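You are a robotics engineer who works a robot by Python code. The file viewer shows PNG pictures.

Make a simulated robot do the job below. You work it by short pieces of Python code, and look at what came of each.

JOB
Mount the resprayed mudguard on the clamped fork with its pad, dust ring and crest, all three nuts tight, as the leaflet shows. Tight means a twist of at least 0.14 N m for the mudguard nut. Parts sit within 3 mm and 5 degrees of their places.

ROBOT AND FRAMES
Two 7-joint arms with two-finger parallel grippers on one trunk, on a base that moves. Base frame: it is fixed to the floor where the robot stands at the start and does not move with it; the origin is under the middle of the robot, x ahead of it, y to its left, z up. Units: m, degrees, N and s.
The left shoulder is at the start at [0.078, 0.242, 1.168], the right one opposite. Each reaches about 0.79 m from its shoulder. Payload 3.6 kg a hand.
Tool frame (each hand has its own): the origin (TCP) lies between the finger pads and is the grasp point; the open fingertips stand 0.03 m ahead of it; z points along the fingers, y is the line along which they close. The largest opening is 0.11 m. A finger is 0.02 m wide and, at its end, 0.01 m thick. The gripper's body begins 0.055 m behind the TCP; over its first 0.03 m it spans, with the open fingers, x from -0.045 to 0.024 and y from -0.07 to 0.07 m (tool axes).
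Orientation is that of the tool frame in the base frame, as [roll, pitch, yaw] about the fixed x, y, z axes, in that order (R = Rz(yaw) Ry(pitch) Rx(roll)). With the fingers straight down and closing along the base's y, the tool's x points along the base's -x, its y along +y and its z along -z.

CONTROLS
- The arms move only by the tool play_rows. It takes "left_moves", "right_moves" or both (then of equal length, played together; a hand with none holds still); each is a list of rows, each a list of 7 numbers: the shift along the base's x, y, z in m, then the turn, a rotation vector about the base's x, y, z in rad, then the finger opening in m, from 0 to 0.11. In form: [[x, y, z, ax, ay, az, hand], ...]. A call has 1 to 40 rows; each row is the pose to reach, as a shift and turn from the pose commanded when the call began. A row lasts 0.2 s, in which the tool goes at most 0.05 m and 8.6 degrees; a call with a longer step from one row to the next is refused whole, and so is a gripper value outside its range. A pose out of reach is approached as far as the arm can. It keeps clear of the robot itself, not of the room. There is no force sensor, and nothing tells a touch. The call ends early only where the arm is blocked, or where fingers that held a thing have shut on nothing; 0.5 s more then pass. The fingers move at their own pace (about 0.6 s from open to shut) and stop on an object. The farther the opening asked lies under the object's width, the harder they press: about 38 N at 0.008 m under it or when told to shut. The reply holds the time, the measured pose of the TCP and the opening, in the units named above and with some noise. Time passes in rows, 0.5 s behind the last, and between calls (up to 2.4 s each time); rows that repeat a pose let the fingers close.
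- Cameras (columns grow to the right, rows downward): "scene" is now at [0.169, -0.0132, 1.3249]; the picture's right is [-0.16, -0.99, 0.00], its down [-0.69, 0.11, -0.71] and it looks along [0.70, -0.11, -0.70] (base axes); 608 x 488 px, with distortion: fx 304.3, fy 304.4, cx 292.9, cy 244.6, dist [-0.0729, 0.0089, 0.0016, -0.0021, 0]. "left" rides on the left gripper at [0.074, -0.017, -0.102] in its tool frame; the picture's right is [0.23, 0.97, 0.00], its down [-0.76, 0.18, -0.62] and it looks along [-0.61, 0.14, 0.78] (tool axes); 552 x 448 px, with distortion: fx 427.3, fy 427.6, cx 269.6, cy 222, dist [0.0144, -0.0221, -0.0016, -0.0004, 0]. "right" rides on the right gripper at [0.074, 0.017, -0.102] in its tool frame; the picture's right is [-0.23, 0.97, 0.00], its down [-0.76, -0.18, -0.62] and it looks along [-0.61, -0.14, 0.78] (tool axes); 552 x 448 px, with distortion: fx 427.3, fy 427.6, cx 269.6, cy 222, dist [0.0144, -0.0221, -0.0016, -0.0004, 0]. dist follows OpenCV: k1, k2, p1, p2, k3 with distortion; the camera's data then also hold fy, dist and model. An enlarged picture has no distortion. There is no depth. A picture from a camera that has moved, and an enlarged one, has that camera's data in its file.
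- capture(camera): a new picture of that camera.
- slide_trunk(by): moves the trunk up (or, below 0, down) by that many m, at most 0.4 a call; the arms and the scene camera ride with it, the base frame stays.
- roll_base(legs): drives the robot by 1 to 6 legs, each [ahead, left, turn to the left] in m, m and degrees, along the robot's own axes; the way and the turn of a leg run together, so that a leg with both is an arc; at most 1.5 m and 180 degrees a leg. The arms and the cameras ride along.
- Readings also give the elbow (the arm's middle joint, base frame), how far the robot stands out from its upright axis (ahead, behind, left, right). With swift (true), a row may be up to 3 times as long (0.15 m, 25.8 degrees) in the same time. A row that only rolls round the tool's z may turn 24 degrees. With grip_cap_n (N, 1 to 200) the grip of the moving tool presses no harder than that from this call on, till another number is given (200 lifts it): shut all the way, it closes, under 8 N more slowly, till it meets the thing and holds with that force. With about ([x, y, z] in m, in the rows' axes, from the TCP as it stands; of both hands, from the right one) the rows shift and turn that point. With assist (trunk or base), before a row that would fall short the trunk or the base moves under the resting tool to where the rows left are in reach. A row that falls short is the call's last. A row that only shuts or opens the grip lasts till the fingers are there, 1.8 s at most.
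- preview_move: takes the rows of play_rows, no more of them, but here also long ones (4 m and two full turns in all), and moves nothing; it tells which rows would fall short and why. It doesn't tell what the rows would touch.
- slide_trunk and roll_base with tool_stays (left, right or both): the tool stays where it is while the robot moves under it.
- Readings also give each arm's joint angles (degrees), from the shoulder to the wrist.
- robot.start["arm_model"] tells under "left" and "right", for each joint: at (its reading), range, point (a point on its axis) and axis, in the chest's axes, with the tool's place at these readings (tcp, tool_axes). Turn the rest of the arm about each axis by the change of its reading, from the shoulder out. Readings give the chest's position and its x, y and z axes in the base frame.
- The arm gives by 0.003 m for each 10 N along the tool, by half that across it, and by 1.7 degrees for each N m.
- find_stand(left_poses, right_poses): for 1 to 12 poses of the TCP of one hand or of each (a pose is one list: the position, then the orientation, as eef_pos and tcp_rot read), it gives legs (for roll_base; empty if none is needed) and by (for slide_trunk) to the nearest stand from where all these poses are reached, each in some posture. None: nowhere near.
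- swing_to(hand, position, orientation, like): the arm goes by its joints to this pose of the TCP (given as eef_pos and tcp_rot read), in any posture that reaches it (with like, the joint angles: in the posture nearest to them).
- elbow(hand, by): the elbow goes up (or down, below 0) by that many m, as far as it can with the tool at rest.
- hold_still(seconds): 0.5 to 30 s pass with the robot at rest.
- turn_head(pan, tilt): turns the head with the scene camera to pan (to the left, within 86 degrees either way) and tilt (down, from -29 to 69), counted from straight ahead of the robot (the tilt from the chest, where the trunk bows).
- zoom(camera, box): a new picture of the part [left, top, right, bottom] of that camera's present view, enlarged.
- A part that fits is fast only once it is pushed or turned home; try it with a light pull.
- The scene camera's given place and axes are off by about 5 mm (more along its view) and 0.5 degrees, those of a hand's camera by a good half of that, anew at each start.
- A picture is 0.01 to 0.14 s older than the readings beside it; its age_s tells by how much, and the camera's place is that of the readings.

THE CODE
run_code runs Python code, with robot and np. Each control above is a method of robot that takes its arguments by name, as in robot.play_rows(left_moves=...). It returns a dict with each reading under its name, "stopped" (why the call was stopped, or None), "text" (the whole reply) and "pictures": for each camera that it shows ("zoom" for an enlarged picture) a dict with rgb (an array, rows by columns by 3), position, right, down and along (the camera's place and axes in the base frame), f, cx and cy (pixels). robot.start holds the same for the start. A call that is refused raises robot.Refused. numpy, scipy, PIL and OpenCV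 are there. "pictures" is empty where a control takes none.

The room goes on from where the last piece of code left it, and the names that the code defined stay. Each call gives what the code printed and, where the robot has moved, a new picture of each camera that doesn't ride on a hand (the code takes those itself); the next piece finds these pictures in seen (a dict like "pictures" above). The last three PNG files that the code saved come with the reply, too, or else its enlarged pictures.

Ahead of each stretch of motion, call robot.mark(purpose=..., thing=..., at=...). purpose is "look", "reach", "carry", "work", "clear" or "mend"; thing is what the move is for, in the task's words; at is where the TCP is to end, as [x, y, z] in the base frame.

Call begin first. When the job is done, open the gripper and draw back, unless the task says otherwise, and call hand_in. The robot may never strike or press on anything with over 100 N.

Request:
begin()

```text
The code runs in /workdir/runs/start0.
time: 0.0
left_eef_pos: [0.3347, 0.094, 1.1693]
left_tcp_rot: [179.9, 0.0, 179.9]
left_width: 0.1103
left_joint angles: [143.5, 31.4, -98.1, 119.6, 162.8, -103.9, 116.6]
left_elbow: [0.2812, 0.3774, 1.3608]
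right_eef_pos: [0.4347, -0.2509, 1.2023]
right_tcp_rot: [179.9, -0.1, -180.0]
right_width: 0.1097
right_joint angles: [143.7, 49.0, -106.1, 102.5, -103.4, 127.1, -172.5]
right_elbow: [0.2452, -0.4574, 1.3194]
trunk travel left (down, up): [-0.284, 0.479]
robot x, y, heading: [0.0009, -0.0023, -0.0]
stands out: [0.489, 0.27, 0.442, 0.531]
chest position: [0.0574, 0.0007, 1.1717]
chest axes: [[0.9867, 0.0, -0.1625], [0.0, 1.0, 0.0001], [0.1625, -0.0001, 0.9867]]
head pan, tilt: [-8.9, 44.6]
at 0 s; pictures: scene
```

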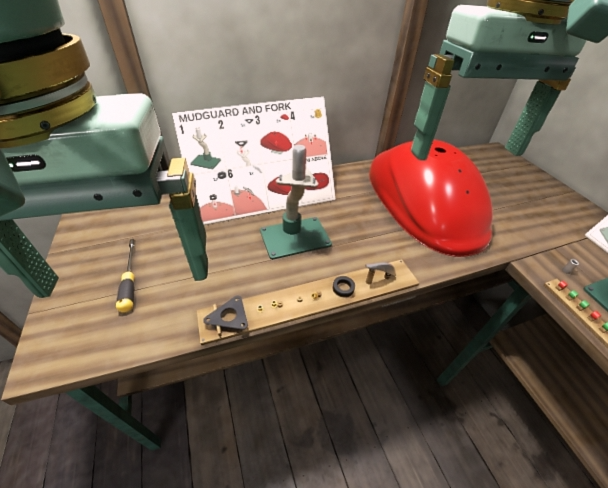

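```python
from PIL import Image
import cv2
def save(p,name):
    Image.fromarray(np.asarray(p['rgb']).astype(np.uint8)).save(name)
print(robot.start.keys())
for i,b in enumerate([[165,90,345,230],[190,250,430,350],[350,120,510,270]]):
    r=robot.zoom(camera='scene',box=b)
    p=r['pictures']['zoom']; save(p,f'z{i}.png'); print({k:v for k,v in p.items() if k!='rgb'},p['rgb'].shape)
print(robot.start['arm_model'])
```

```text
dict_keys(['stopped', 'text', 'time', 'left_eef_pos', 'left_tcp_rot', 'left_width', 'left_joint angles', 'left_elbow', 'right_eef_pos', 'right_tcp_rot', 'right_width', 'right_joint angles', 'right_elbow', 'trunk travel left (down, up)', 'robot x, y, heading', 'stands out', 'chest position', 'chest axes', 'head pan, tilt', 'pictures', 'arm_model'])
{'position': array([ 0.169 , -0.0132,  1.3249]), 'right': array([-0.1551, -0.9879,  0.    ]), 'down': array([-0.6939,  0.109 , -0.7118]), 'along': array([ 0.7031, -0.1104, -0.7024]), 'f': 998.2, 'cx': 432.1, 'cy': 529.3, 'age_s': 0.045} (486, 608, 3)
{'position': array([ 0.169 , -0.0132,  1.3249]), 'right': array([-0.1551, -0.9879,  0.    ]), 'down': array([-0.6939,  0.109 , -0.7118]), 'along': array([ 0.7031, -0.1104, -0.7024]), 'f': 755.0, 'cx': 258.6, 'cy': 102.7, 'age_s': 0.045} (486, 608, 3)
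{'position': array([ 0.169 , -0.0132,  1.3249]), 'right': array([-0.1551, -0.9879,  0.    ]), 'down': array([-0.6939,  0.109 , -0.7118]), 'along': array([ 0.7031, -0.1104, -0.7024]), 'f': 934.9, 'cx': -137.8, 'cy': 405.9, 'age_s': 0.045} (486, 608, 3)
{'left': {'at': [143.47, 31.36, -98.14, 119.64, 162.79, -103.88, 116.62], 'range': [[-66.0, 170.0], [-23.0, 147.0], [-147.0, 147.0], [2.0, 144.0], [-164.0, 164.0], [-164.0, 164.0], [-172.0, 172.0]], 'point': [[0.0194, 0.1738, 0.0002], [0.0194, 0.2418, 0.0002], [0.0669, 0.2905, 0.0644], [0.1901, 0.3795, 0.2239], [0.2196, 0.2891, 0.2412], [0.2419, 0.0948, 0.231], [0.2508, 0.0948, 0.1767]], 'axis': [[0.0, -1.0, 0.0001], [-0.8038, 0.0, 0.5948], [-0.5079, -0.5205, -0.6863], [0.7519, 0.1208, -0.6481], [-0.1141, 0.9921, 0.0526], [-0.8454, 0.3875, 0.3677], [-0.1625, -0.0001, 0.9867]], 'slides': [False, False, False, False, False, False, False], 'tcp': [0.2728, 0.0948, 0.0435], 'tool_axes': [[-0.9867, -0.0006, -0.1625], [-0.0006, 1.0, 0.0], [0.1625, 0.0001, -0.9867]]}, 'right': {'at': [143.73, 48.95, -106.14, 102.47, -103.38, 127.06, -172.46], 'range': [[-66.0, 170.0], [-23.0, 147.0], [-147.0, 147.0], [2.0, 144.0], [-164.0, 164.0], [-164.0, 164.0], [-172.0, 172.0]], 'point': [[0.0194, -0.1736, 0.0002], [0.0194, -0.2416, 0.0002], [0.0557, -0.3122, 0.0498], [0.1595, -0.4585, 0.1777], [0.2257, -0.4043, 0.2227], [0.334, -0.2517, 0.2806], [0.343, -0.2517, 0.2263]], 'axis': [[0.0, -1.0, 0.0001], [0.8065, 0.0, -0.5912], [0.3882, -0.7542, 0.5296], [-0.6508, 0.1826, 0.737], [0.5532, 0.7788, 0.2956], [-0.0309, 0.8585, -0.5119], [0.1624, 0.0001, -0.9867]], 'slides': [False, False, False, False, False, False, False], 'tcp': [0.3649, -0.2517, 0.0931], 'tool_axes': [[-0.9867, 0.0, -0.1624], [0.0, 1.0, 0.0001], [0.1624, 0.0001, -0.9867]]}}
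at 0 s; pictures: z0.png, z1.png, z2.png
```

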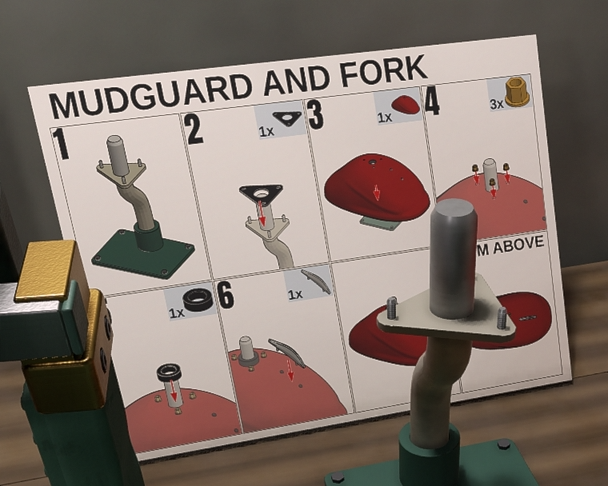

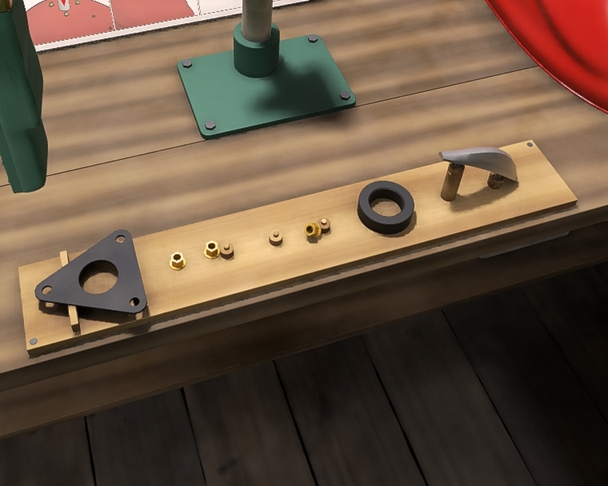

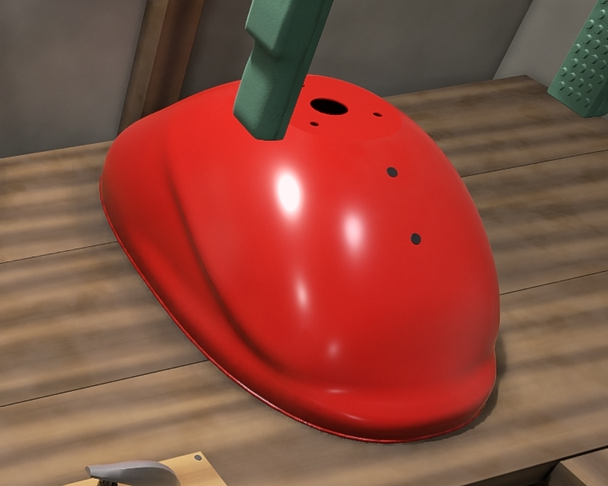

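```python
for i,b in enumerate([[175,110,260,180],[250,95,335,165],[190,160,275,228]]):
    r=robot.zoom(camera='scene',box=b)
    p=r['pictures']['zoom']; save(p,f'z{i}.png')
```

```text
at 0 s; pictures: z0.png, z1.png, z2.png
```

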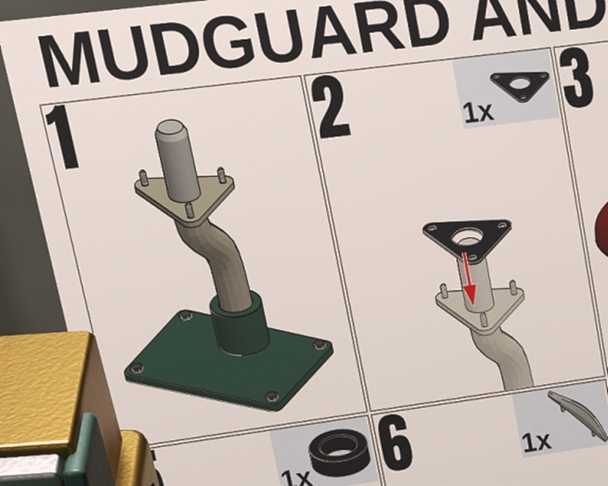

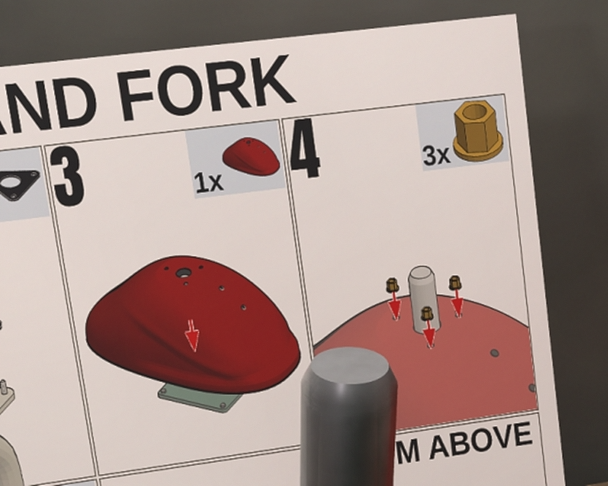

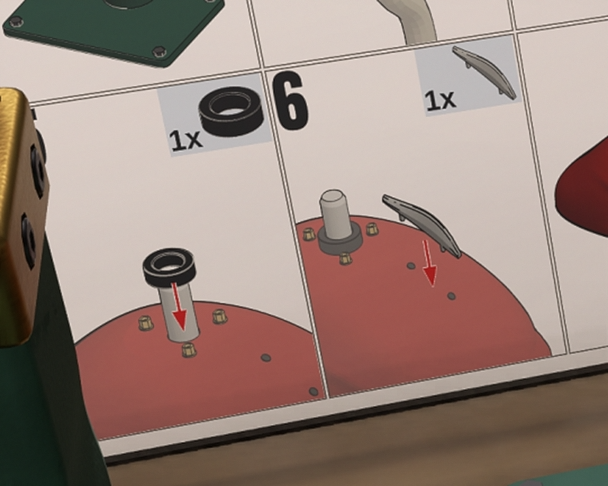

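```python
for i,b in enumerate([[260,140,340,210],[250,280,330,320],[90,230,170,320]]):
    r=robot.zoom(camera='scene',box=b)
    p=r['pictures']['zoom']; save(p,f'z{i}.png')
```

```text
at 0 s; pictures: z0.png, z1.png, z2.png
```

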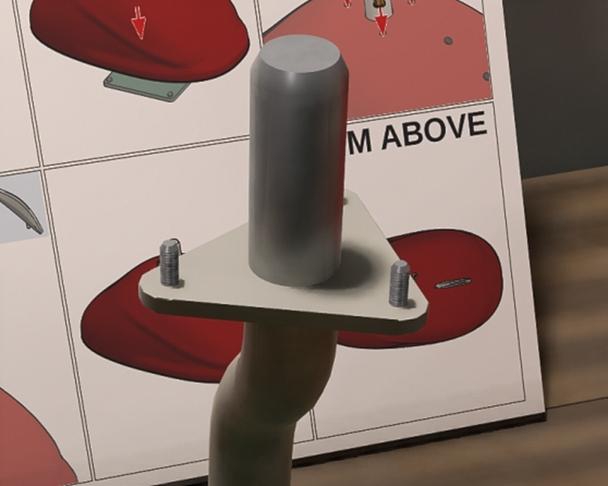

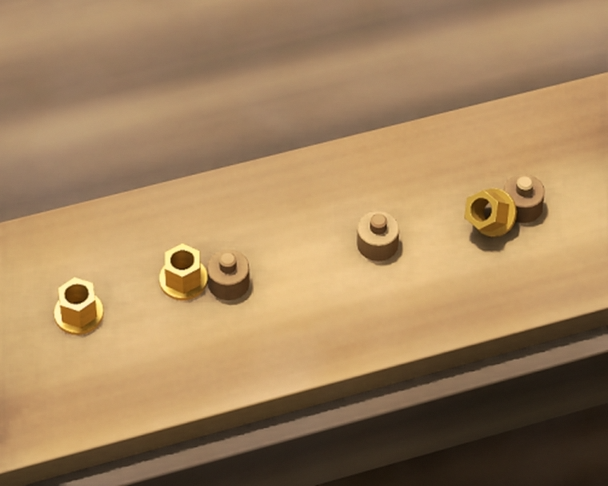

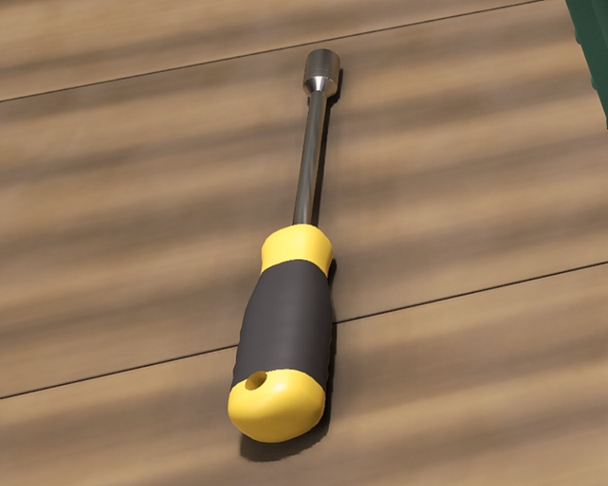

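```python
L0=robot.capture(camera='left')['pictures']['left']; R0=robot.capture(camera='right')['pictures']['right']
save(L0,'l.png'); save(R0,'r.png')
r=robot.zoom(camera='scene',box=[500,220,608,340]); save(r['pictures']['zoom'],'z0.png')
for p in (L0,R0): print({k:v for k,v in p.items() if k!='rgb'})
```

```text
{'position': array([0.2632, 0.0779, 1.2712]), 'right': array([-0.227 ,  0.9739,  0.0023]), 'down': array([0.7611, 0.1759, 0.6244]), 'along': array([ 0.6076,  0.1435, -0.7811]), 'f': 427.3, 'cx': 269.6, 'cy': 222.0, 'fy': 427.6, 'dist': array([ 0.0144, -0.0221, -0.0016, -0.0004,  0.    ]), 'model': 'radial', 'age_s': 0.05}
{'position': array([ 0.3605, -0.2351,  1.305 ]), 'right': array([2.265e-01, 9.740e-01, 8.000e-04]), 'down': array([ 0.7623, -0.1779,  0.6224]), 'along': array([ 0.6063, -0.1404, -0.7826]), 'f': 427.3, 'cx': 269.6, 'cy': 222.0, 'fy': 427.6, 'dist': array([ 0.0144, -0.0221, -0.0016, -0.0004,  0.    ]), 'model': 'radial', 'age_s': 0.023}
at 0 s; pictures: l.png, r.png, z0.png
```

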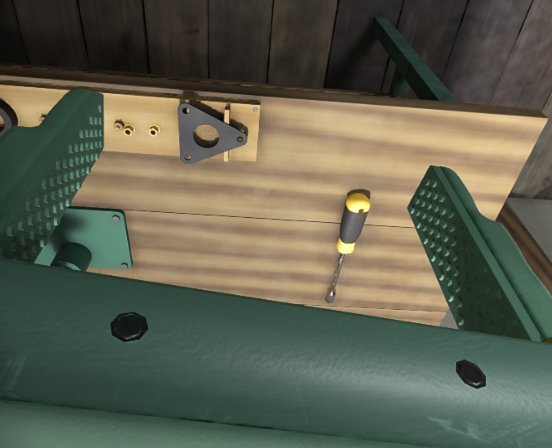

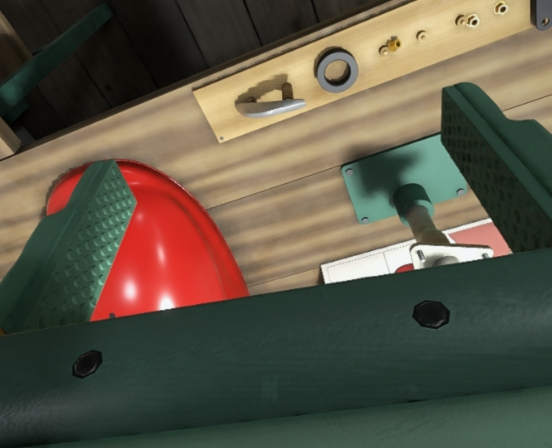

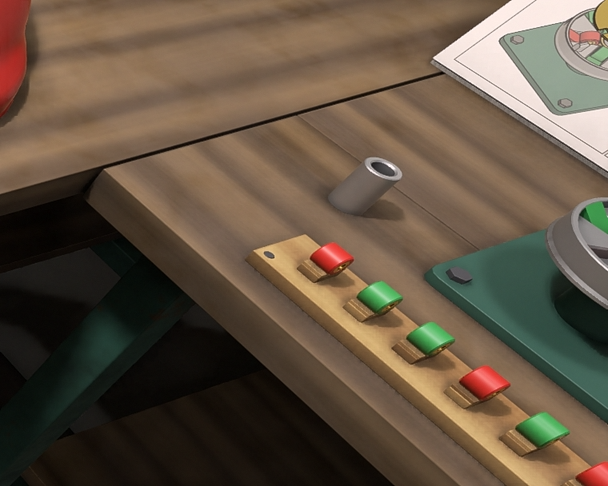

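```python
from scipy.spatial.transform import Rotation as Rot
from scipy.optimize import least_squares
np.set_printoptions(precision=4,suppress=True,linewidth=150)
def camR(p):
    M=np.array([p['right'],p['down'],p['along']],float).T
    U,S,Vt=np.linalg.svd(M); return U@Vt
def ray(p,u,v):
    fx=p['f']; fy=p.get('fy',fx)
    if p.get('dist') is not None:
        K=np.array([[fx,0,p['cx']],[0,fy,p['cy']],[0,0,1.]])
        xy=cv2.undistortPoints(np.array([[[u,v]]],float),K,np.array(p['dist'],float))[0,0]
    else: xy=[(u-p['cx'])/fx,(v-p['cy'])/fy]
    d=camR(p)@np.array([xy[0],xy[1],1.]); return np.array(p['position'],float),d/np.linalg.norm(d)
def proj(p,X):
    X=np.atleast_2d(np.array(X,float)); c=(X-np.array(p['position']))@camR(p)
    fx=p['f']; fy=p.get('fy',fx)
    K=np.array([[fx,0,p['cx']],[0,fy,p['cy']],[0,0,1.]])
    d=np.array(p['dist'],float) if p.get('dist') is not None else np.zeros(5)
    return cv2.projectPoints(c,np.zeros(3),np.zeros(3),K,d)[0][:,0]
def onz(p,u,v,z):
    o,d=ray(p,u,v); return o+d*(z-o[2])/d[2]
def tri(obs):
    A=np.zeros((3,3)); b=np.zeros(3); rs=[ray(*o) for o in obs]
    for o,d in rs:
        M=np.eye(3)-np.outer(d,d); A+=M; b+=M@o
    X=np.linalg.solve(A,b)
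    return X,[round(float(np.linalg.norm(np.cross(X-o,d)))*1000,1) for o,d in rs]
def zoom(cam,box,name=None):
    p=robot.zoom(camera=cam,box=[int(round(x)) for x in box])['pictures']['zoom']
    if name: save(p,name)
    return p
def cap(cam,name=None):
    p=robot.capture(camera=cam)['pictures'][cam]
    if name: save(p,name)
    return p
S0=cap('scene')
zl1=zoom('left',[100,70,270,190],'a.png')
zr1=zoom('right',[365,0,520,90],'b.png')
zr2=zoom('right',[190,35,370,160],'c.png')
```

```text
at 0 s; pictures: a.png, b.png, c.png
```

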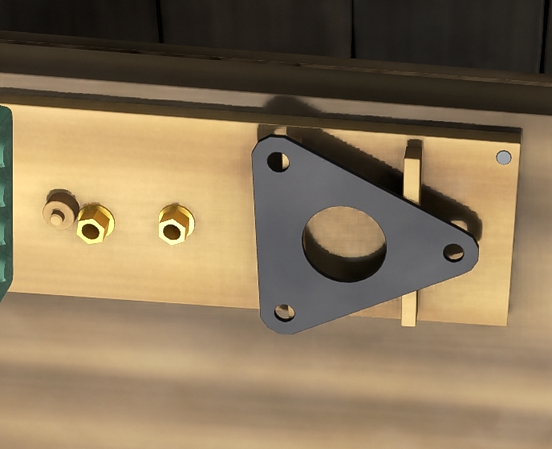

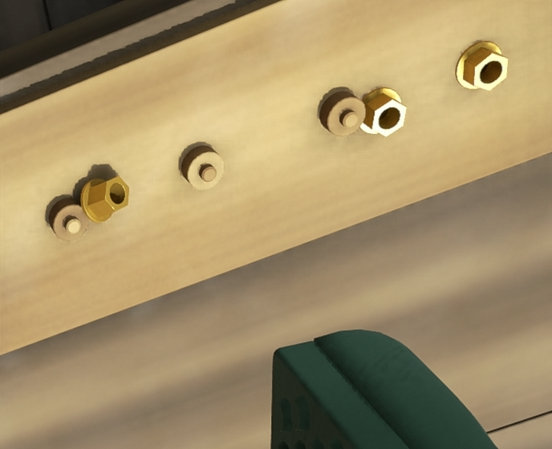

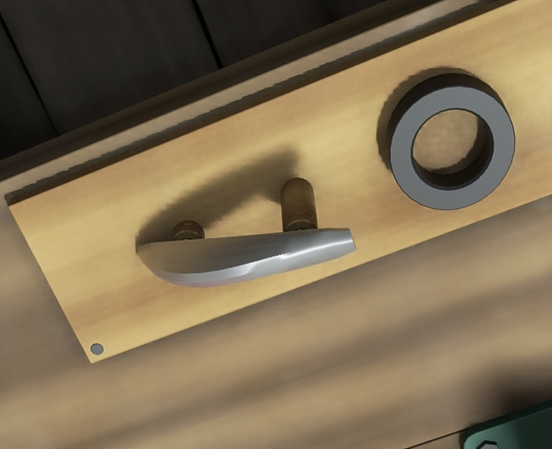

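```python
zs_pad=zoom('scene',[190,285,270,349],'a.png')
zs_nut=zoom('scene',[250,270,330,334],'b.png')
zs_cr=zoom('scene',[325,235,425,315],'c.png')
```

```text
at 0 s; pictures: a.png, b.png, c.png
```

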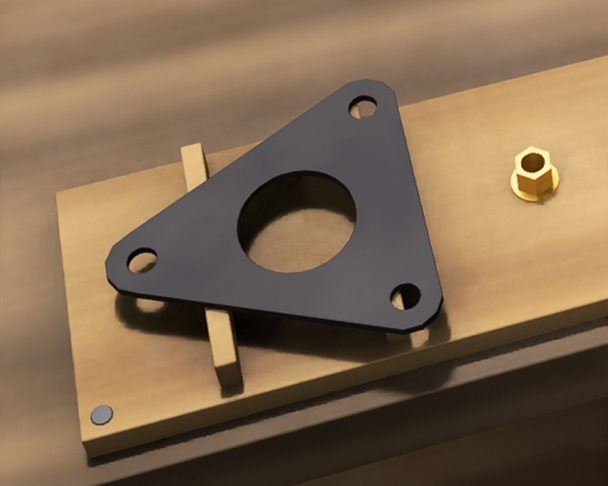

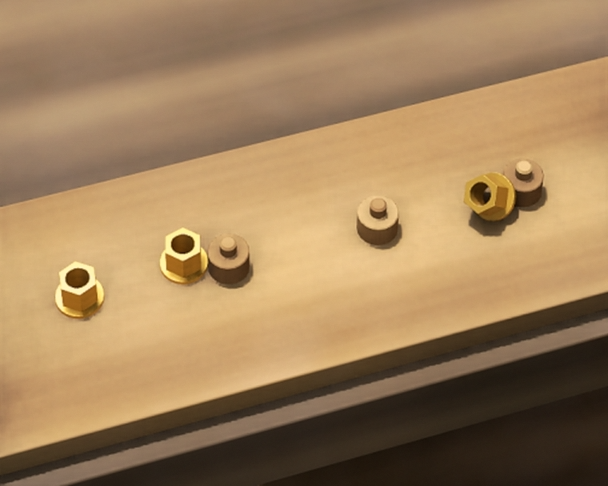

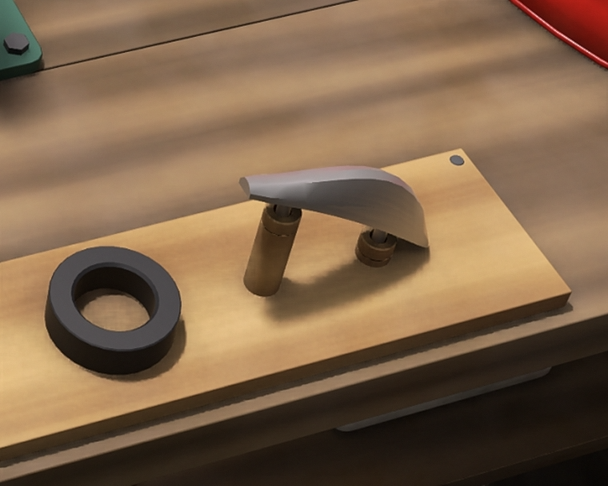

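```python
zs_fb=zoom('scene',[250,195,345,270],'a.png')
zr_f=zoom('right',[330,120,510,280],'b.png')
zl_f=zoom('left',[25,195,145,285],'c.png')
zs_f=zoom('scene',[260,140,340,210])
```

```text
at 0 s; pictures: a.png, b.png, c.png
```

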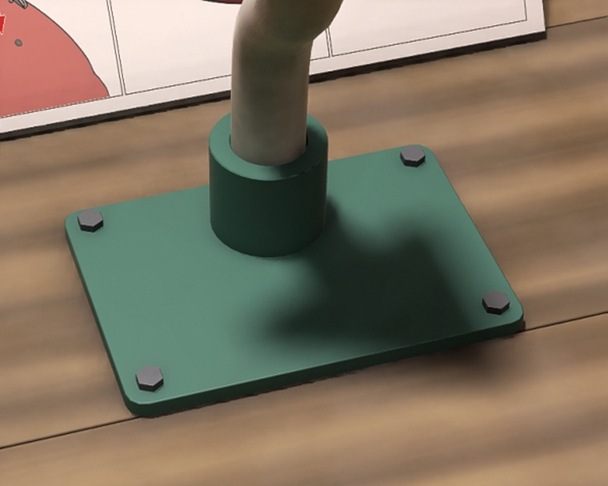

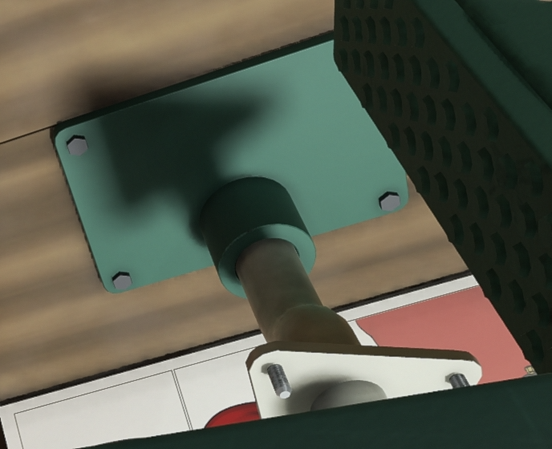

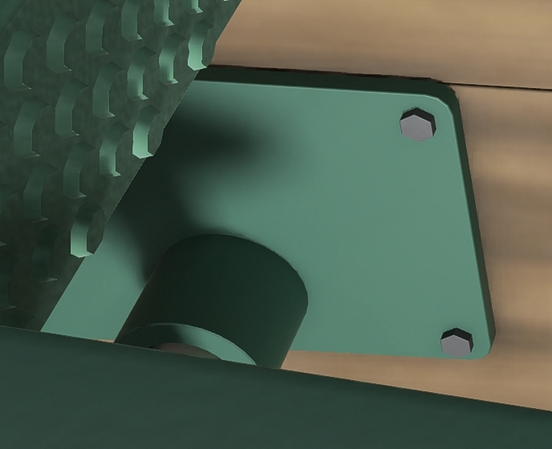

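```python
F={
'boltNL':[(zs_fb,149.5,376.5),(zl_f,417,127)],
'boltFL':[(zs_fb,90,218),(zl_f,456,345.5),(zr_f,390,203)],
'boltNR':[(zs_fb,496,300),(zr_f,77,146)],
'boltFR':[(zs_fb,413,154),(zr_f,122,282)],
'screwL':[(zs_pad,101.5,414),(zl1,504,157.5)],
'screwR':[(zs_cr,457,160),(zr2,97,349)],
'peg1':[(zs_nut,228,243),(zl1,55,218),(zr1,349,119)],
'peg2':[(zs_nut,378,204),(zr1,208,173)],
'peg3':[(zs_nut,524,167),(zr1,73,227)],
'nut1':[(zs_nut,77,278),(zl1,172,232),(zr1,490.5,72)],
'nut2':[(zs_nut,182,243),(zl1,91,231),(zr1,389,119)],
'nut3':[(zs_nut,480.5,194),(zr1,117.5,193)],
'padA':[(zs_pad,142.5,260.5),(zl1,454,252)],
'padB':[(zs_pad,362.5,107),(zl1,284.5,312.5)],
'padC':[(zs_pad,405,296.5),(zl1,278,162)],
'padO':[(zs_pad,297,221.5),(zl1,344.5,245)],
'ring':[(zs_cr,115,297),(zr2,452.5,149)],
'studR':[(zs_f,400.5,264),(zr_f,284,394)],
'studRb':[(zs_f,398,303),(zr_f,275,370)],
'studLb':[(zs_f,171,283),(zr_f,456,379)],
}
for k,o in F.items(): print(k,*tri(o))
```

```text
boltNL [ 0.667  -0.0448  0.806 ] [0.4, 0.4]
boltFL [ 0.7824 -0.0359  0.7808] [5.3, 2.4, 5.6]
boltNR [ 0.7138 -0.1939  0.7727] [5.0, 5.0]
boltFR [ 0.8107 -0.1794  0.772 ] [5.0, 5.0]
screwL [0.4702 0.1105 0.7992] [0.5, 0.5]
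screwR [ 0.6198 -0.359   0.7707] [4.8, 4.8]
peg1 [ 0.535  -0.0476  0.7903] [4.8, 1.5, 5.0]
peg2 [ 0.5429 -0.0904  0.7863] [4.8, 4.8]
peg3 [ 0.5505 -0.1342  0.7849] [4.5, 4.5]
nut1 [ 0.5313 -0.0049  0.7888] [4.4, 1.7, 4.9]
nut2 [ 0.5383 -0.0348  0.7886] [4.5, 1.5, 4.8]
nut3 [ 0.5423 -0.1196  0.7862] [4.4, 4.4]
padA [0.504  0.0993 0.813 ] [0.4, 0.4]
padB [0.5423 0.042  0.8144] [0.5, 0.5]
padC [0.4841 0.033  0.8118] [0.6, 0.6]
padO [0.5107 0.0601 0.8116] [0.6, 0.6]
ring [ 0.559  -0.1929  0.7892] [4.5, 4.5]
studR [ 0.7096 -0.1454  0.9732] [2.9, 2.9]
studRb [ 0.7096 -0.1452  0.9594] [2.6, 2.6]
studLb [ 0.7301 -0.076   0.9602] [2.8, 2.8]
at 0 s; pictures: none, as the robot has not moved
```

```python
zs_m1=zoom('scene',[410,190,510,270],'a.png')
zs_m2=zoom('scene',[360,130,460,210],'b.png')
zr_m=zoom('right',[30,140,270,335],'c.png')
P=[cap('right') for i in range(8)]
print(np.array([p['position'] for p in P])); print(np.array([p['along'] for p in P]))
r=robot.capture(camera='left'); print(r.keys(), r['text'])
```

```text
[[ 0.3605 -0.2351  1.305 ]
 [ 0.3605 -0.2351  1.305 ]
 [ 0.3605 -0.2351  1.305 ]
 [ 0.3605 -0.2351  1.305 ]
 [ 0.3605 -0.2351  1.305 ]
 [ 0.3605 -0.2351  1.305 ]
 [ 0.3605 -0.2351  1.305 ]
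 [ 0.3605 -0.2351  1.305 ]]
[[ 0.6063 -0.1404 -0.7826]
 [ 0.6063 -0.1404 -0.7826]
 [ 0.6063 -0.1404 -0.7826]
 [ 0.6063 -0.1404 -0.7826]
 [ 0.6063 -0.1404 -0.7826]
 [ 0.6063 -0.1404 -0.7826]
 [ 0.6063 -0.1404 -0.7826]
 [ 0.6063 -0.1404 -0.7826]]
dict_keys(['stopped', 'text', 'taken', 'pictures']) taken
at 0 s; pictures: a.png, b.png, c.png
```

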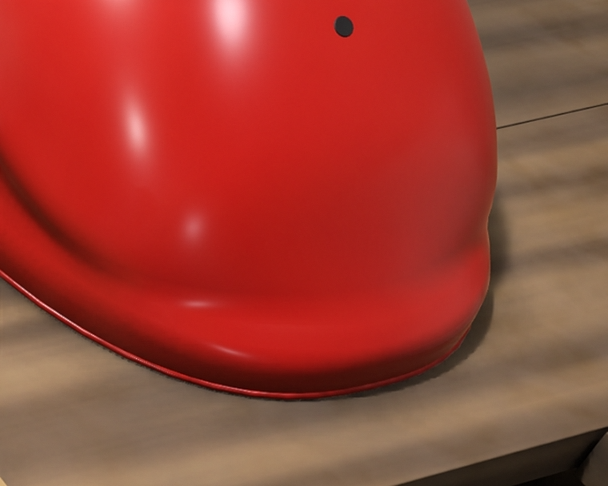

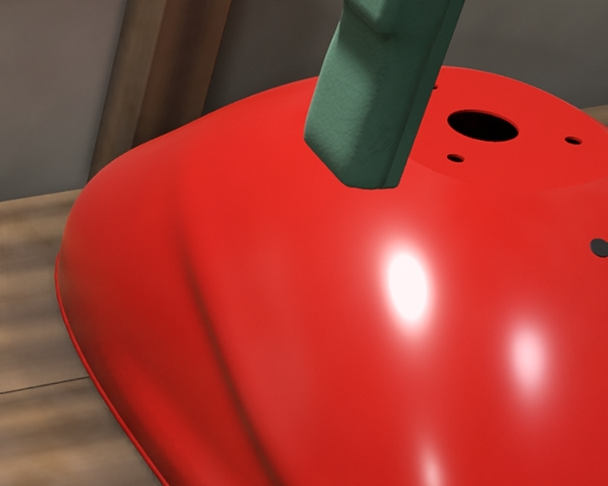

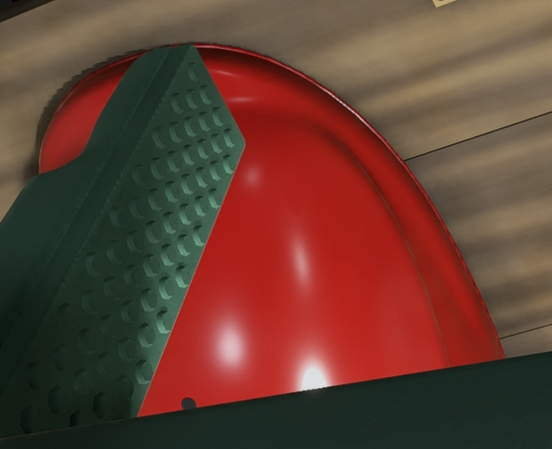

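```python
def ortho(p,z,xr,yr,res,name=None,grid=0.05):
    xs=np.arange(xr[1],xr[0],-res); ys=np.arange(yr[1],yr[0],-res)
    X,Y=np.meshgrid(xs,ys,indexing='ij')
    Pw=np.stack([X.ravel(),Y.ravel(),np.full(X.size,z)],1)
    uv=proj(p,Pw).reshape(len(xs),len(ys),2).astype(np.float32)
    im=cv2.remap(np.asarray(p['rgb']).astype(np.uint8),uv[...,0],uv[...,1],cv2.INTER_CUBIC)
    if grid:
        for gx in np.arange(np.ceil(xr[0]/grid)*grid,xr[1],grid):
            r=int(round((xr[1]-gx)/res)); cv2.line(im,(0,r),(8,r),(0,255,255),1); cv2.putText(im,f'{gx:.2f}',(9,r+4),0,0.35,(0,255,255),1)
            for gy in np.arange(np.ceil(yr[0]/grid)*grid,yr[1],grid):
                c=int(round((yr[1]-gy)/res)); cv2.circle(im,(c,r),1,(0,255,255),-1)
        for gy in np.arange(np.ceil(yr[0]/grid)*grid,yr[1],grid):
            c=int(round((yr[1]-gy)/res)); cv2.putText(im,f'{gy:.2f}',(c-14,12),0,0.35,(0,255,255),1)
    if name: Image.fromarray(im).save(name)
    return im
ortho(S0,0.782,(0.1,1.15),(-1.0,0.55),0.0017,'a.png',0.1);
print(robot.find_stand(left_poses=[[0.73,-0.10,0.99,180,0,180],[0.51,0.06,0.83,180,0,180],[0.53,-0.1,0.82,180,0,180]],right_poses=[[0.73,-0.10,0.99,180,0,180],[0.56,-0.3,0.83,180,0,180],[0.73,-0.10,1.1,180,0,180]]))
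```

```text
{'stopped': None, 'text': 'legs: [[0.3, -0.075, 0.0]]\nby: 0.1', 'legs': [[0.3, -0.075, 0.0]], 'by': 0.1, 'pictures': {}}
at 0 s; pictures: scene, a.png
```

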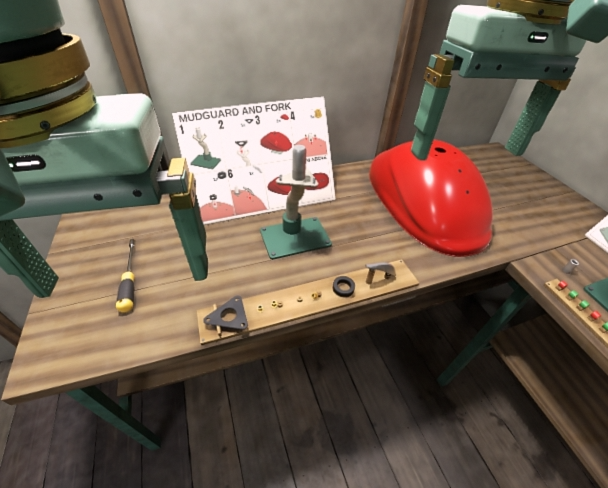

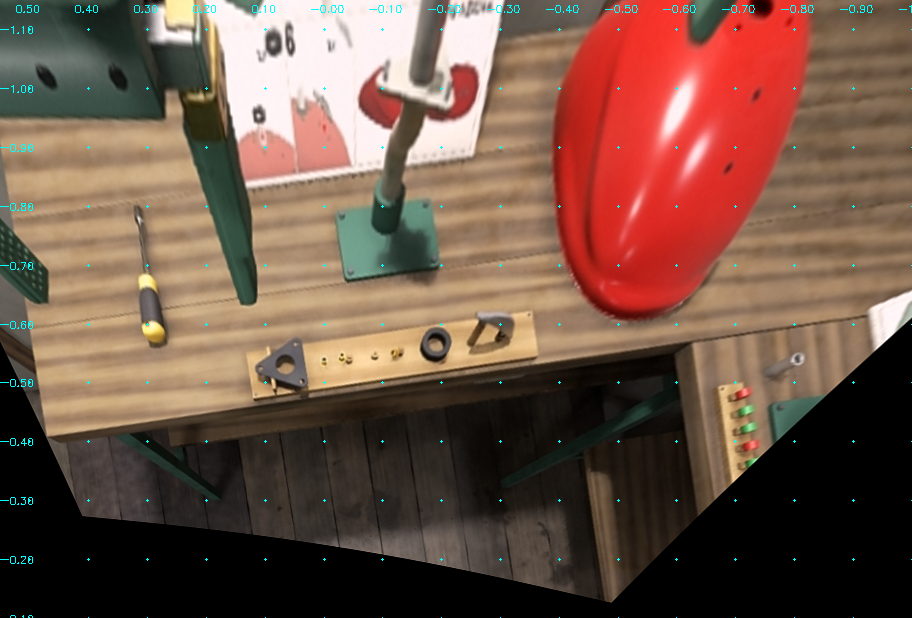

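```python
zs_fl=zoom('scene',[100,140,280,290],'a.png')
zs_fr=zoom('scene',[390,0,608,175],'b.png')
for nm,uv in dict(rfoot=(443,383),lfoot=(155,447)).items(): print(nm,onz(S0,*uv,0))
zs_lf=zoom('scene',[252,120,302,160],'c.png')
```

```text
rfoot [ 0.5496 -0.7347 -0.    ]
lfoot [0.496  0.4646 0.    ]
at 0 s; pictures: a.png, b.png, c.png
```

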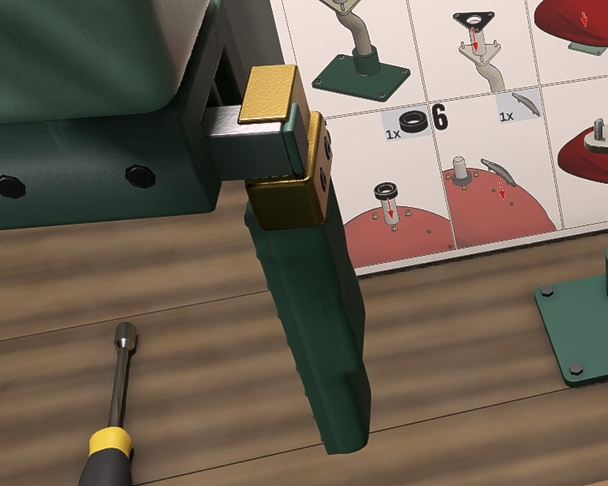

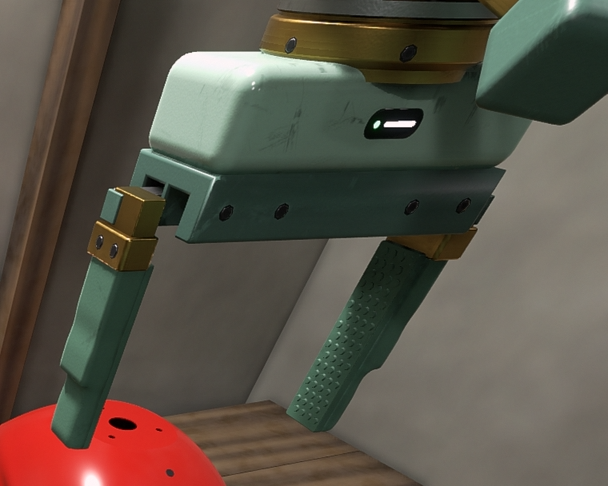

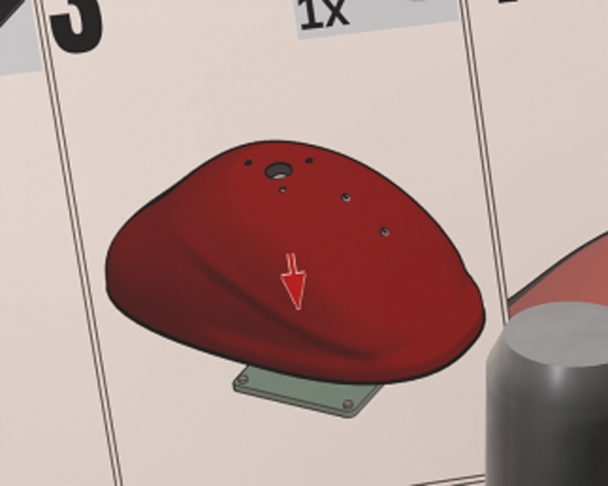

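```python
def onplane(p,u,v,P0,n):
    o,d=ray(p,u,v); n=np.array(n,float); return o+d*((np.array(P0)-o)@n)/(d@n)
T=np.array([0.4345,-0.2515,1.203])
print('far finger near face')
for uv in [(318,432),(331,429),(367,374),(381,366),(405,322),(443,263),(462,257),(474,231),(413,262)]:
    print(uv,(onplane(zs_fr,*uv,T+[-0.01,0,0],[1,0,0])-T)*1000)
print('far finger pad plane')
for uv in [(286,411),(310,431),(385,241),(418,258)]:
    print(uv,(onplane(zs_fr,*uv,T+[0,-0.055,0],[0,1,0])-T)*1000)
print('fork')
zf=0.96
for k,uv in dict(tubebase=(295,259),L=(171,283),R=(398,303),tl=(249,259),tr=(341,259)).items(): print(k,onz(zs_f,*uv,zf))
c=onz(zs_f,295,259,zf)
print(onplane(zs_f,300,53,c,[1,0,0]))
AM=robot.start['arm_model']
def fk(h,q,allpts=False):
    m=AM[h]; R=np.eye(3); t=np.zeros(3); pts=[]
    for i in range(7):
        a=np.array(m['axis'][i]); a=a/np.linalg.norm(a); p=np.array(m['point'][i])
        pts.append(R@p+t)
        Ri=Rot.from_rotvec(a*np.radians(q[i]-m['at'][i])).as_matrix()
        t=R@(p-Ri@p)+t; R=R@Ri
    P=R@np.array(m['tcp'])+t; Rt=R@np.array(m['tool_axes']).T
    return (P,Rt,np.array(pts)) if allpts else (P,Rt)
print(fk('left',AM['left']['at']))
print(robot.start['text'])
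```

```text
far finger near face
(318, 432) [-10.     -54.499  -32.8805]
(331, 429) [-10.     -60.4994 -31.8841]
(367, 374) [-10.     -61.9954  -6.4468]
(381, 366) [-10.     -66.6144  -3.265 ]
(405, 322) [-10.     -65.1771  15.0424]
(443, 263) [-10.     -66.0903  37.127 ]
(462, 257) [-10.     -73.0847  38.9456]
(474, 231) [-10.     -71.174   47.9682]
(413, 262) [-10.     -52.209   38.0885]
far finger pad plane
(286, 411) [ 12.1487 -55.     -33.4118]
(310, 431) [ -5.5028 -55.     -34.7293]
(385, 241) [  9.1135 -55.      40.3651]
(418, 258) [ -8.6026 -55.      38.9879]
fork
tubebase [ 0.743  -0.1167  0.96  ]
L [ 0.7352 -0.0753  0.96  ]
R [ 0.7128 -0.1444  0.96  ]
tl [ 0.7453 -0.102   0.96  ]
tr [ 0.7407 -0.1314  0.96  ]
[ 0.743  -0.1172  1.031 ]
(array([0.2728, 0.0948, 0.0435]), array([[-0.9867, -0.0006,  0.1625],
       [-0.0006,  1.    ,  0.0001],
       [-0.1625,  0.    , -0.9867]]))
time: 0.0
left_eef_pos: [0.3347, 0.094, 1.1693]
left_tcp_rot: [179.9, 0.0, 179.9]
left_width: 0.1103
left_joint angles: [143.5, 31.4, -98.1, 119.6, 162.8, -103.9, 116.6]
left_elbow: [0.2812, 0.3774, 1.3608]
right_eef_pos: [0.4347, -0.2509, 1.2023]
right_tcp_rot: [179.9, -0.1, -180.0]
right_width: 0.1097
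right_joint angles: [143.7, 49.0, -106.1, 102.5, -103.4, 127.1, -172.5]
right_elbow: [0.2452, -0.4574, 1.3194]
trunk travel left (down, up): [-0.284, 0.479]
robot x, y, heading: [0.0009, -0.0023, -0.0]
stands out: [0.489, 0.27, 0.442, 0.531]
chest position: [0.0574, 0.0007, 1.1717]
chest axes: [[0.9867, 0.0, -0.1625], [0.0, 1.0, 0.0001], [0.1625, -0.0001, 0.9867]]
head pan, tilt: [-8.9, 44.6]
at 0 s; pictures: none, as the robot has not moved
```

```python
robot.mark(purpose='look',thing='table edge and parts tray',at=[0.335,0.094,1.169])
r=robot.turn_head(pan=-9,tilt=62)
print(r['text']); print(r['pictures'].keys())
S1=cap('scene'); print({k:v for k,v in S1.items() if k!='rgb'})
for c in ('left','right'): print({k:v for k,v in cap(c).items() if k in('position','along','right')})
```

```text
time: 1.2
left_eef_pos: [0.3347, 0.094, 1.1693]
left_tcp_rot: [179.9, 0.0, 179.9]
left_width: 0.1103
left_joint angles: [143.5, 31.4, -98.1, 119.6, 162.8, -103.9, 116.6]
left_elbow: [0.2812, 0.3774, 1.3608]
right_eef_pos: [0.4347, -0.2509, 1.2023]
right_tcp_rot: [179.9, -0.1, -180.0]
right_width: 0.1097
right_joint angles: [143.7, 49.0, -106.1, 102.5, -103.4, 127.1, -172.5]
right_elbow: [0.2452, -0.4574, 1.3194]
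trunk travel left (down, up): [-0.284, 0.479]
robot x, y, heading: [0.0009, -0.0023, -0.0]
stands out: [0.489, 0.27, 0.442, 0.531]
chest position: [0.0574, 0.0007, 1.1717]
chest axes: [[0.9867, 0.0, -0.1625], [0.0, 1.0, 0.0001], [0.1625, -0.0001, 0.9867]]
head pan, tilt: [-8.9, 61.9]
dict_keys([])
{'position': array([ 0.1511, -0.0104,  1.3021]), 'right': array([-0.1551, -0.9879,  0.    ]), 'down': array([-0.8718,  0.1369, -0.4704]), 'along': array([ 0.4647, -0.073 , -0.8824]), 'f': 304.3, 'cx': 292.9, 'cy': 244.6, 'fy': 304.4, 'dist': array([-0.0729,  0.0089,  0.0016, -0.0021,  0.    ]), 'model': 'radial', 'age_s': 0.048}
{'position': array([0.2632, 0.0779, 1.2712]), 'right': array([-0.227 ,  0.9739,  0.0023]), 'along': array([ 0.6076,  0.1435, -0.7811])}
{'position': array([ 0.3605, -0.2351,  1.305 ]), 'right': array([0.2266, 0.974 , 0.0008]), 'along': array([ 0.6063, -0.1404, -0.7827])}
at 1 s; pictures: scene
```

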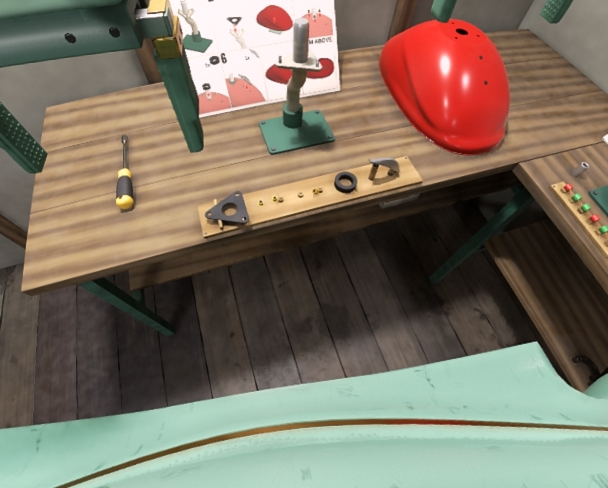

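```python
th=np.radians(8.7); U=np.array([np.cos(th),np.sin(th),0]); V=np.array([-np.sin(th),np.cos(th),0]); Z=np.array([0,0,1.])
def W(u,v,z): return u*U+v*V+z*Z
def UV(P): P=np.array(P); return np.array([P@U,P@V,P@Z]).T
for z in (0.90,0.92,0.94):
    b,c,o,a=[onz(zs_m2,*uv,z) for uv in [(455.5,158),(573.5,140.5),(482.5,125.5),(431,87)]]
    print(z,UV(o),np.linalg.norm(b-c),np.linalg.norm(b-o),np.linalg.norm(c-o),np.linalg.norm(a-o),UV((b+c)/2-o),np.linalg.norm(onz(zs_m2,447,120,z)-onz(zs_m2,519,131,z)))
for uv in [(0,272),(100,338),(200,385),(300,399),(400,380),(460,345),(488,280)]: print(UV(onz(zs_m1,*uv,0.783)))
for uv in [(57,262),(60,310),(88,375),(165,482)]: print(UV(onz(zs_m2,*uv,0.783)))
print('pad');pp=[onz(zs_pad,*F[k][0][1:],0.80) for k in('padA','padB','padC','padO')]; print(UV(pp), np.linalg.norm(pp[1]-pp[2]))
print('table',UV([onz(S1,*uv,0.782) for uv in [(22,291),(300,225),(519,162),(600,268),(46,108),(528,29)]]))
```

```text
0.9 [ 0.8294 -0.7186  0.9   ] 0.06860990156005664 0.042806575769637256 0.04354556290204192 0.044800776375044433 [-0.0262  0.0006  0.    ] 0.03487540830304203
0.92 [ 0.7981 -0.6866  0.92  ] 0.06538044043696614 0.04079167458019813 0.04149587766306599 0.04269200836492219 [-0.025   0.0005  0.    ] 0.033233826363619094
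0.94 [ 0.7669 -0.6546  0.94  ] 0.06215097931387574 0.03877677339075885 0.03944619242409031 0.04058324035480015 [-0.0237  0.0005  0.    ] 0.0315922444241959
[ 0.6312 -0.514   0.783 ]
[ 0.5794 -0.5321  0.783 ]
[ 0.5411 -0.5561  0.783 ]
[ 0.5208 -0.5922  0.783 ]
[ 0.517 -0.642  0.783]
[ 0.5266 -0.6835  0.783 ]
[ 0.5574 -0.7282  0.783 ]
[ 0.9452 -0.5597  0.783 ]
[ 0.8987 -0.537   0.783 ]
[ 0.8368 -0.521   0.783 ]
[ 0.7418 -0.5124  0.783 ]
pad
[[ 0.5217  0.0237  0.8   ]
 [ 0.5525 -0.0403  0.8   ]
 [ 0.4902 -0.0402  0.8   ]
 [ 0.5212 -0.017   0.8   ]] 0.06230154753499498
table [[ 0.4728  0.399   0.782 ]
 [ 0.4502 -0.1442  0.782 ]
 [ 0.4625 -0.7057  0.782 ]
 [ 0.1743 -0.6932  0.782 ]
 [ 1.0281  0.4026  0.782 ]
 [ 0.9995 -1.2014  0.782 ]]
at 1 s; pictures: none, as the robot has not moved
```

```python
def rpy(R): return Rot.from_matrix(R).as_euler('xyz',degrees=True)
def Rrpy(a): return Rot.from_euler('xyz',a,degrees=True).as_matrix()
def Rdown(yaw): # yaw=0: start pose (tool x = -X, y=+Y)
    return Rot.from_euler('z',yaw,degrees=True).as_matrix()@np.diag([-1.,1,-1])
def Rax(ax,deg): ax=np.array(ax,float); return Rot.from_rotvec(ax/np.linalg.norm(ax)*np.radians(deg)).as_matrix()
def pose(P,R): return [float(x) for x in list(P)+list(rpy(R))]
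def fs(l,r):
    kw={}
    if l: kw['left_poses']=l
    if r: kw['right_poses']=r
    o=robot.find_stand(**kw); return o['text'].replace('\n',' ')
for al in (0,20,35,50):
    Rl=Rax(U,-al)@Rdown(8.7+180)
    print(al,Rl[:,2],fs([pose(W(1.0,-0.645,0.79)-0.03*Rl[:,2],Rl)],[pose(W(0.515,-0.635,0.82),Rdown(8.7))]))
for u,v in [(0.9,-0.3),(1.0,-0.3),(1.1,-0.3),(0.8,-0.8),(0.6,-0.9),(0.9,-0.9)]:
    print(u,v,fs([pose(W(u,v,0.82),Rdown(0))],None))
```

```text
0 [ 0.  0. -1.] legs: [[0.375, -0.375, 0.0], [0.0, 0.0, -60.0]] by: 0.0
20 [ 0.0517 -0.3381 -0.9397] legs: [[0.375, -0.375, 0.0], [0.0, 0.0, -60.0]] by: 0.0
35 [ 0.0868 -0.567  -0.8192] legs: [[0.375, -0.15, 0.0], [0.0, 0.0, -60.0]] by: -0.1
50 [ 0.1159 -0.7572 -0.6428] legs: [[0.375, -0.15, 0.0], [0.0, 0.0, -60.0]] by: -0.1
0.9 -0.3 legs: [[0.45, -0.3, 0.0]] by: 0.0
1.0 -0.3 legs: [[0.45, -0.3, 0.0], [0.0, 0.0, -15.0]] by: 0.0
1.1 -0.3 legs: [[0.375, -0.15, 0.0], [0.0, 0.0, -60.0]] by: -0.1
0.8 -0.8 legs: [[0.375, -0.45, 0.0], [0.0, 0.0, -30.0]] by: -0.1
0.6 -0.9 legs: [[0.3, -0.525, 0.0], [0.0, 0.0, -30.0]] by: -0.1
0.9 -0.9 legs: [[0.45, -0.375, 0.0], [0.0, 0.0, -90.0]] by: 0.0
at 1 s; pictures: scene
```

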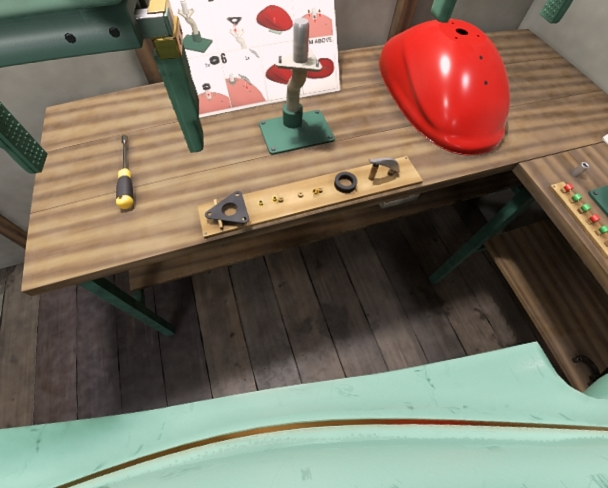

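```python
ST=dict(robot.start)
CMD={}
def sync(h=None):
    for k in ([h] if h else ['left','right']):
        CMD[k]=[np.array(ST[k+'_eef_pos'],float),Rrpy(ST[k+'_tcp_rot']),CMD[k][2] if k in CMD else 0.11]
sync()
LOG=[]
def upd(r):
    global ST
    ST={**ST,**{k:v for k,v in r.items() if k!='pictures'}}; LOG.append(dict(ST)); return r
def show(hs=('left','right')):
    if isinstance(hs,str): hs=[hs]
    print('t',ST['time'],'stopped',ST['stopped'])
    for h in hs:
        e=(np.array(ST[h+'_eef_pos'])-CMD[h][0])*1000
        er=Rot.from_matrix(Rrpy(ST[h+'_tcp_rot'])@CMD[h][1].T).as_rotvec(degrees=True)
        print(h,ST[h+'_eef_pos'],ST[h+'_tcp_rot'],'w',ST[h+'_width'],'q',ST[h+'_joint angles'],'err mm',e.round(1),'deg',er.round(2))
def path(h,wps,step=0.04,astep=7.5,n=None,blend=0.03,ease=True,start=None):
    """waypoints (P,R,w; None keeps) -> list of poses on a smooth path"""
    pts=[list(start or CMD[h])]
    for w in wps:
        w=list(w)+[None]*(3-len(w)); pts.append([pts[-1][i] if w[i] is None else (np.array(w[i],float) if i<2 else w[i]) for i in range(3)])
    L=[max(np.linalg.norm(b[0]-a[0])/step,np.degrees(Rot.from_matrix(b[1]@a[1].T).magnitude())/astep,1e-3) for a,b in zip(pts,pts[1:])]
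    S=np.concatenate([[0],np.cumsum(L)]); T=S[-1]
    def lin(s):
        s=min(max(s,0),T); i=min(np.searchsorted(S,s,'right')-1,len(L)-1); f=(s-S[i])/L[i]; a,b=pts[i],pts[i+1]
        return [a[0]+(b[0]-a[0])*f,Rot.from_rotvec(Rot.from_matrix(b[1]@a[1].T).as_rotvec()*f).as_matrix()@a[1],a[2]+(b[2]-a[2])*f]
    def at(s):
        p=lin(s); r=min(blend/step,s,T-s)
        if r>0 and len(pts)>2: p[0]=np.mean([lin(s+x)[0] for x in np.linspace(-r,r,9)],0)
        return p
    N=n or (int(np.ceil(T+(min(2,T) if ease else 0))))
    N=max(N,1)
    if ease and N>2:
        v=np.minimum(1,np.minimum(np.arange(N)+0.7,N-0.5-np.arange(N))/2.0)
    else: v=np.ones(N)
    return [at(s) for s in np.cumsum(v)/v.sum()*T]
def torows(h,ps):
    P0,R0,_=CMD[h]; out=[]; prev=np.zeros(3)
    for P,R,w in ps:
        rv=Rot.from_matrix(R@R0.T).as_rotvec(); a=np.linalg.norm(rv)
        if a>1e-6:
            c=[rv*(1+2*np.pi*k/a) for k in(-1,0,1)]; rv=min(c,key=lambda x:np.linalg.norm(x-prev))
        prev=rv; out.append([float(x) for x in list(P-P0)+list(rv)+[min(max(w,0),0.11)]])
    return out
def play(left=None,right=None,preview=False,quiet=False,**kw):
    d={k:v for k,v in dict(left=left,right=right).items() if v}
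    n=max(len(v) for v in d.values()); d={k:list(v)+[v[-1]]*(n-len(v)) for k,v in d.items()}
    a={k+'_moves':torows(k,v) for k,v in d.items()}
    if preview:
        r=robot.preview_move(**a); print(r['text']); return r
    r=upd(robot.play_rows(**a,**kw))
    for k,v in d.items(): CMD[k]=[np.array(v[-1][0]),np.array(v[-1][1]),v[-1][2]]
    if r['stopped']: print(r['text'])
    if not quiet: show(list(d))
    return r
def camintool(h,p):
    R=Rrpy(ST[h+'_tcp_rot']); return R.T@(p['position']-np.array(ST[h+'_eef_pos'])), R.T@camR(p)
padO=W(0.523,-0.017,0.797)
ps=path('left',[(padO+[-0.035,-0.005,0.13],Rdown(8.7))])
play(left=ps,preview=True)
robot.mark(purpose='reach',thing='pad',at=list(padO+[0,0,0.027]))
r=play(left=ps); print(r['text'], r['pictures'].keys())
L1=cap('left','a.png'); print(camintool('left',L1))
```

```text
every row is in reach
t 4.2 stopped None
left [0.4846, 0.0577, 0.9282] [179.9, 0.0, -171.3] w 0.1103 q [108.0, 18.6, -110.1, 95.2, 121.8, -85.7, 107.6] err mm [0.  0.4 1.2] deg [ 0.1   0.02 -0.  ]
time: 4.2
left_eef_pos: [0.4846, 0.0577, 0.9282]
left_tcp_rot: [179.9, 0.0, -171.3]
left_width: 0.1103
left_joint angles: [108.0, 18.6, -110.1, 95.2, 121.8, -85.7, 107.6]
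left_elbow: [0.3813, 0.3133, 1.2061]
right_eef_pos: [0.4345, -0.2508, 1.2024]
right_tcp_rot: [179.9, -0.2, -180.0]
right_width: 0.1097
right_joint angles: [143.7, 49.0, -106.1, 102.5, -103.4, 127.1, -172.5]
right_elbow: [0.2452, -0.4574, 1.3194]
left joints allow a turn about the tool's z of: [310.0, -90.0]
trunk travel left (down, up): [-0.284, 0.479]
robot x, y, heading: [0.0009, -0.0023, -0.0]
stands out: [0.537, 0.27, 0.383, 0.531]
chest position: [0.0575, 0.0007, 1.1717]
chest axes: [[0.9867, 0.0, -0.1625], [0.0, 1.0, 0.0001], [0.1625, -0.0001, 0.9867]]
head pan, tilt: [-8.9, 61.9] dict_keys([])
(array([ 0.0726, -0.0158, -0.1023]), array([[ 0.2266, -0.7617, -0.6071],
       [ 0.974 ,  0.1787,  0.1394],
       [ 0.0023, -0.6229,  0.7823]]))
at 4 s; pictures: scene, a.png
```

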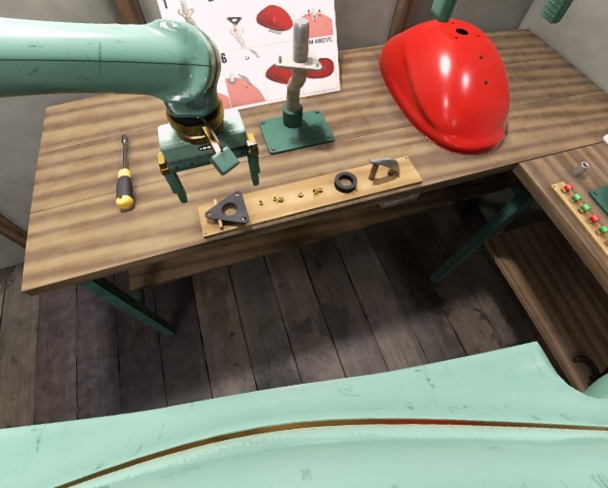

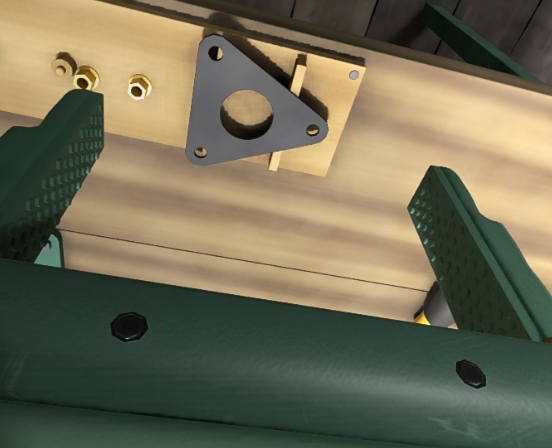

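```python
zl2=zoom('left',[175,20,375,182],'a.png')
zl3=zoom('left',[35,35,165,140],'b.png')
zs1_a=zoom('scene',[150,130,290,242],'c.png')
ST1=dict(ST)
```

```text
at 4 s; pictures: a.png, b.png, c.png
```

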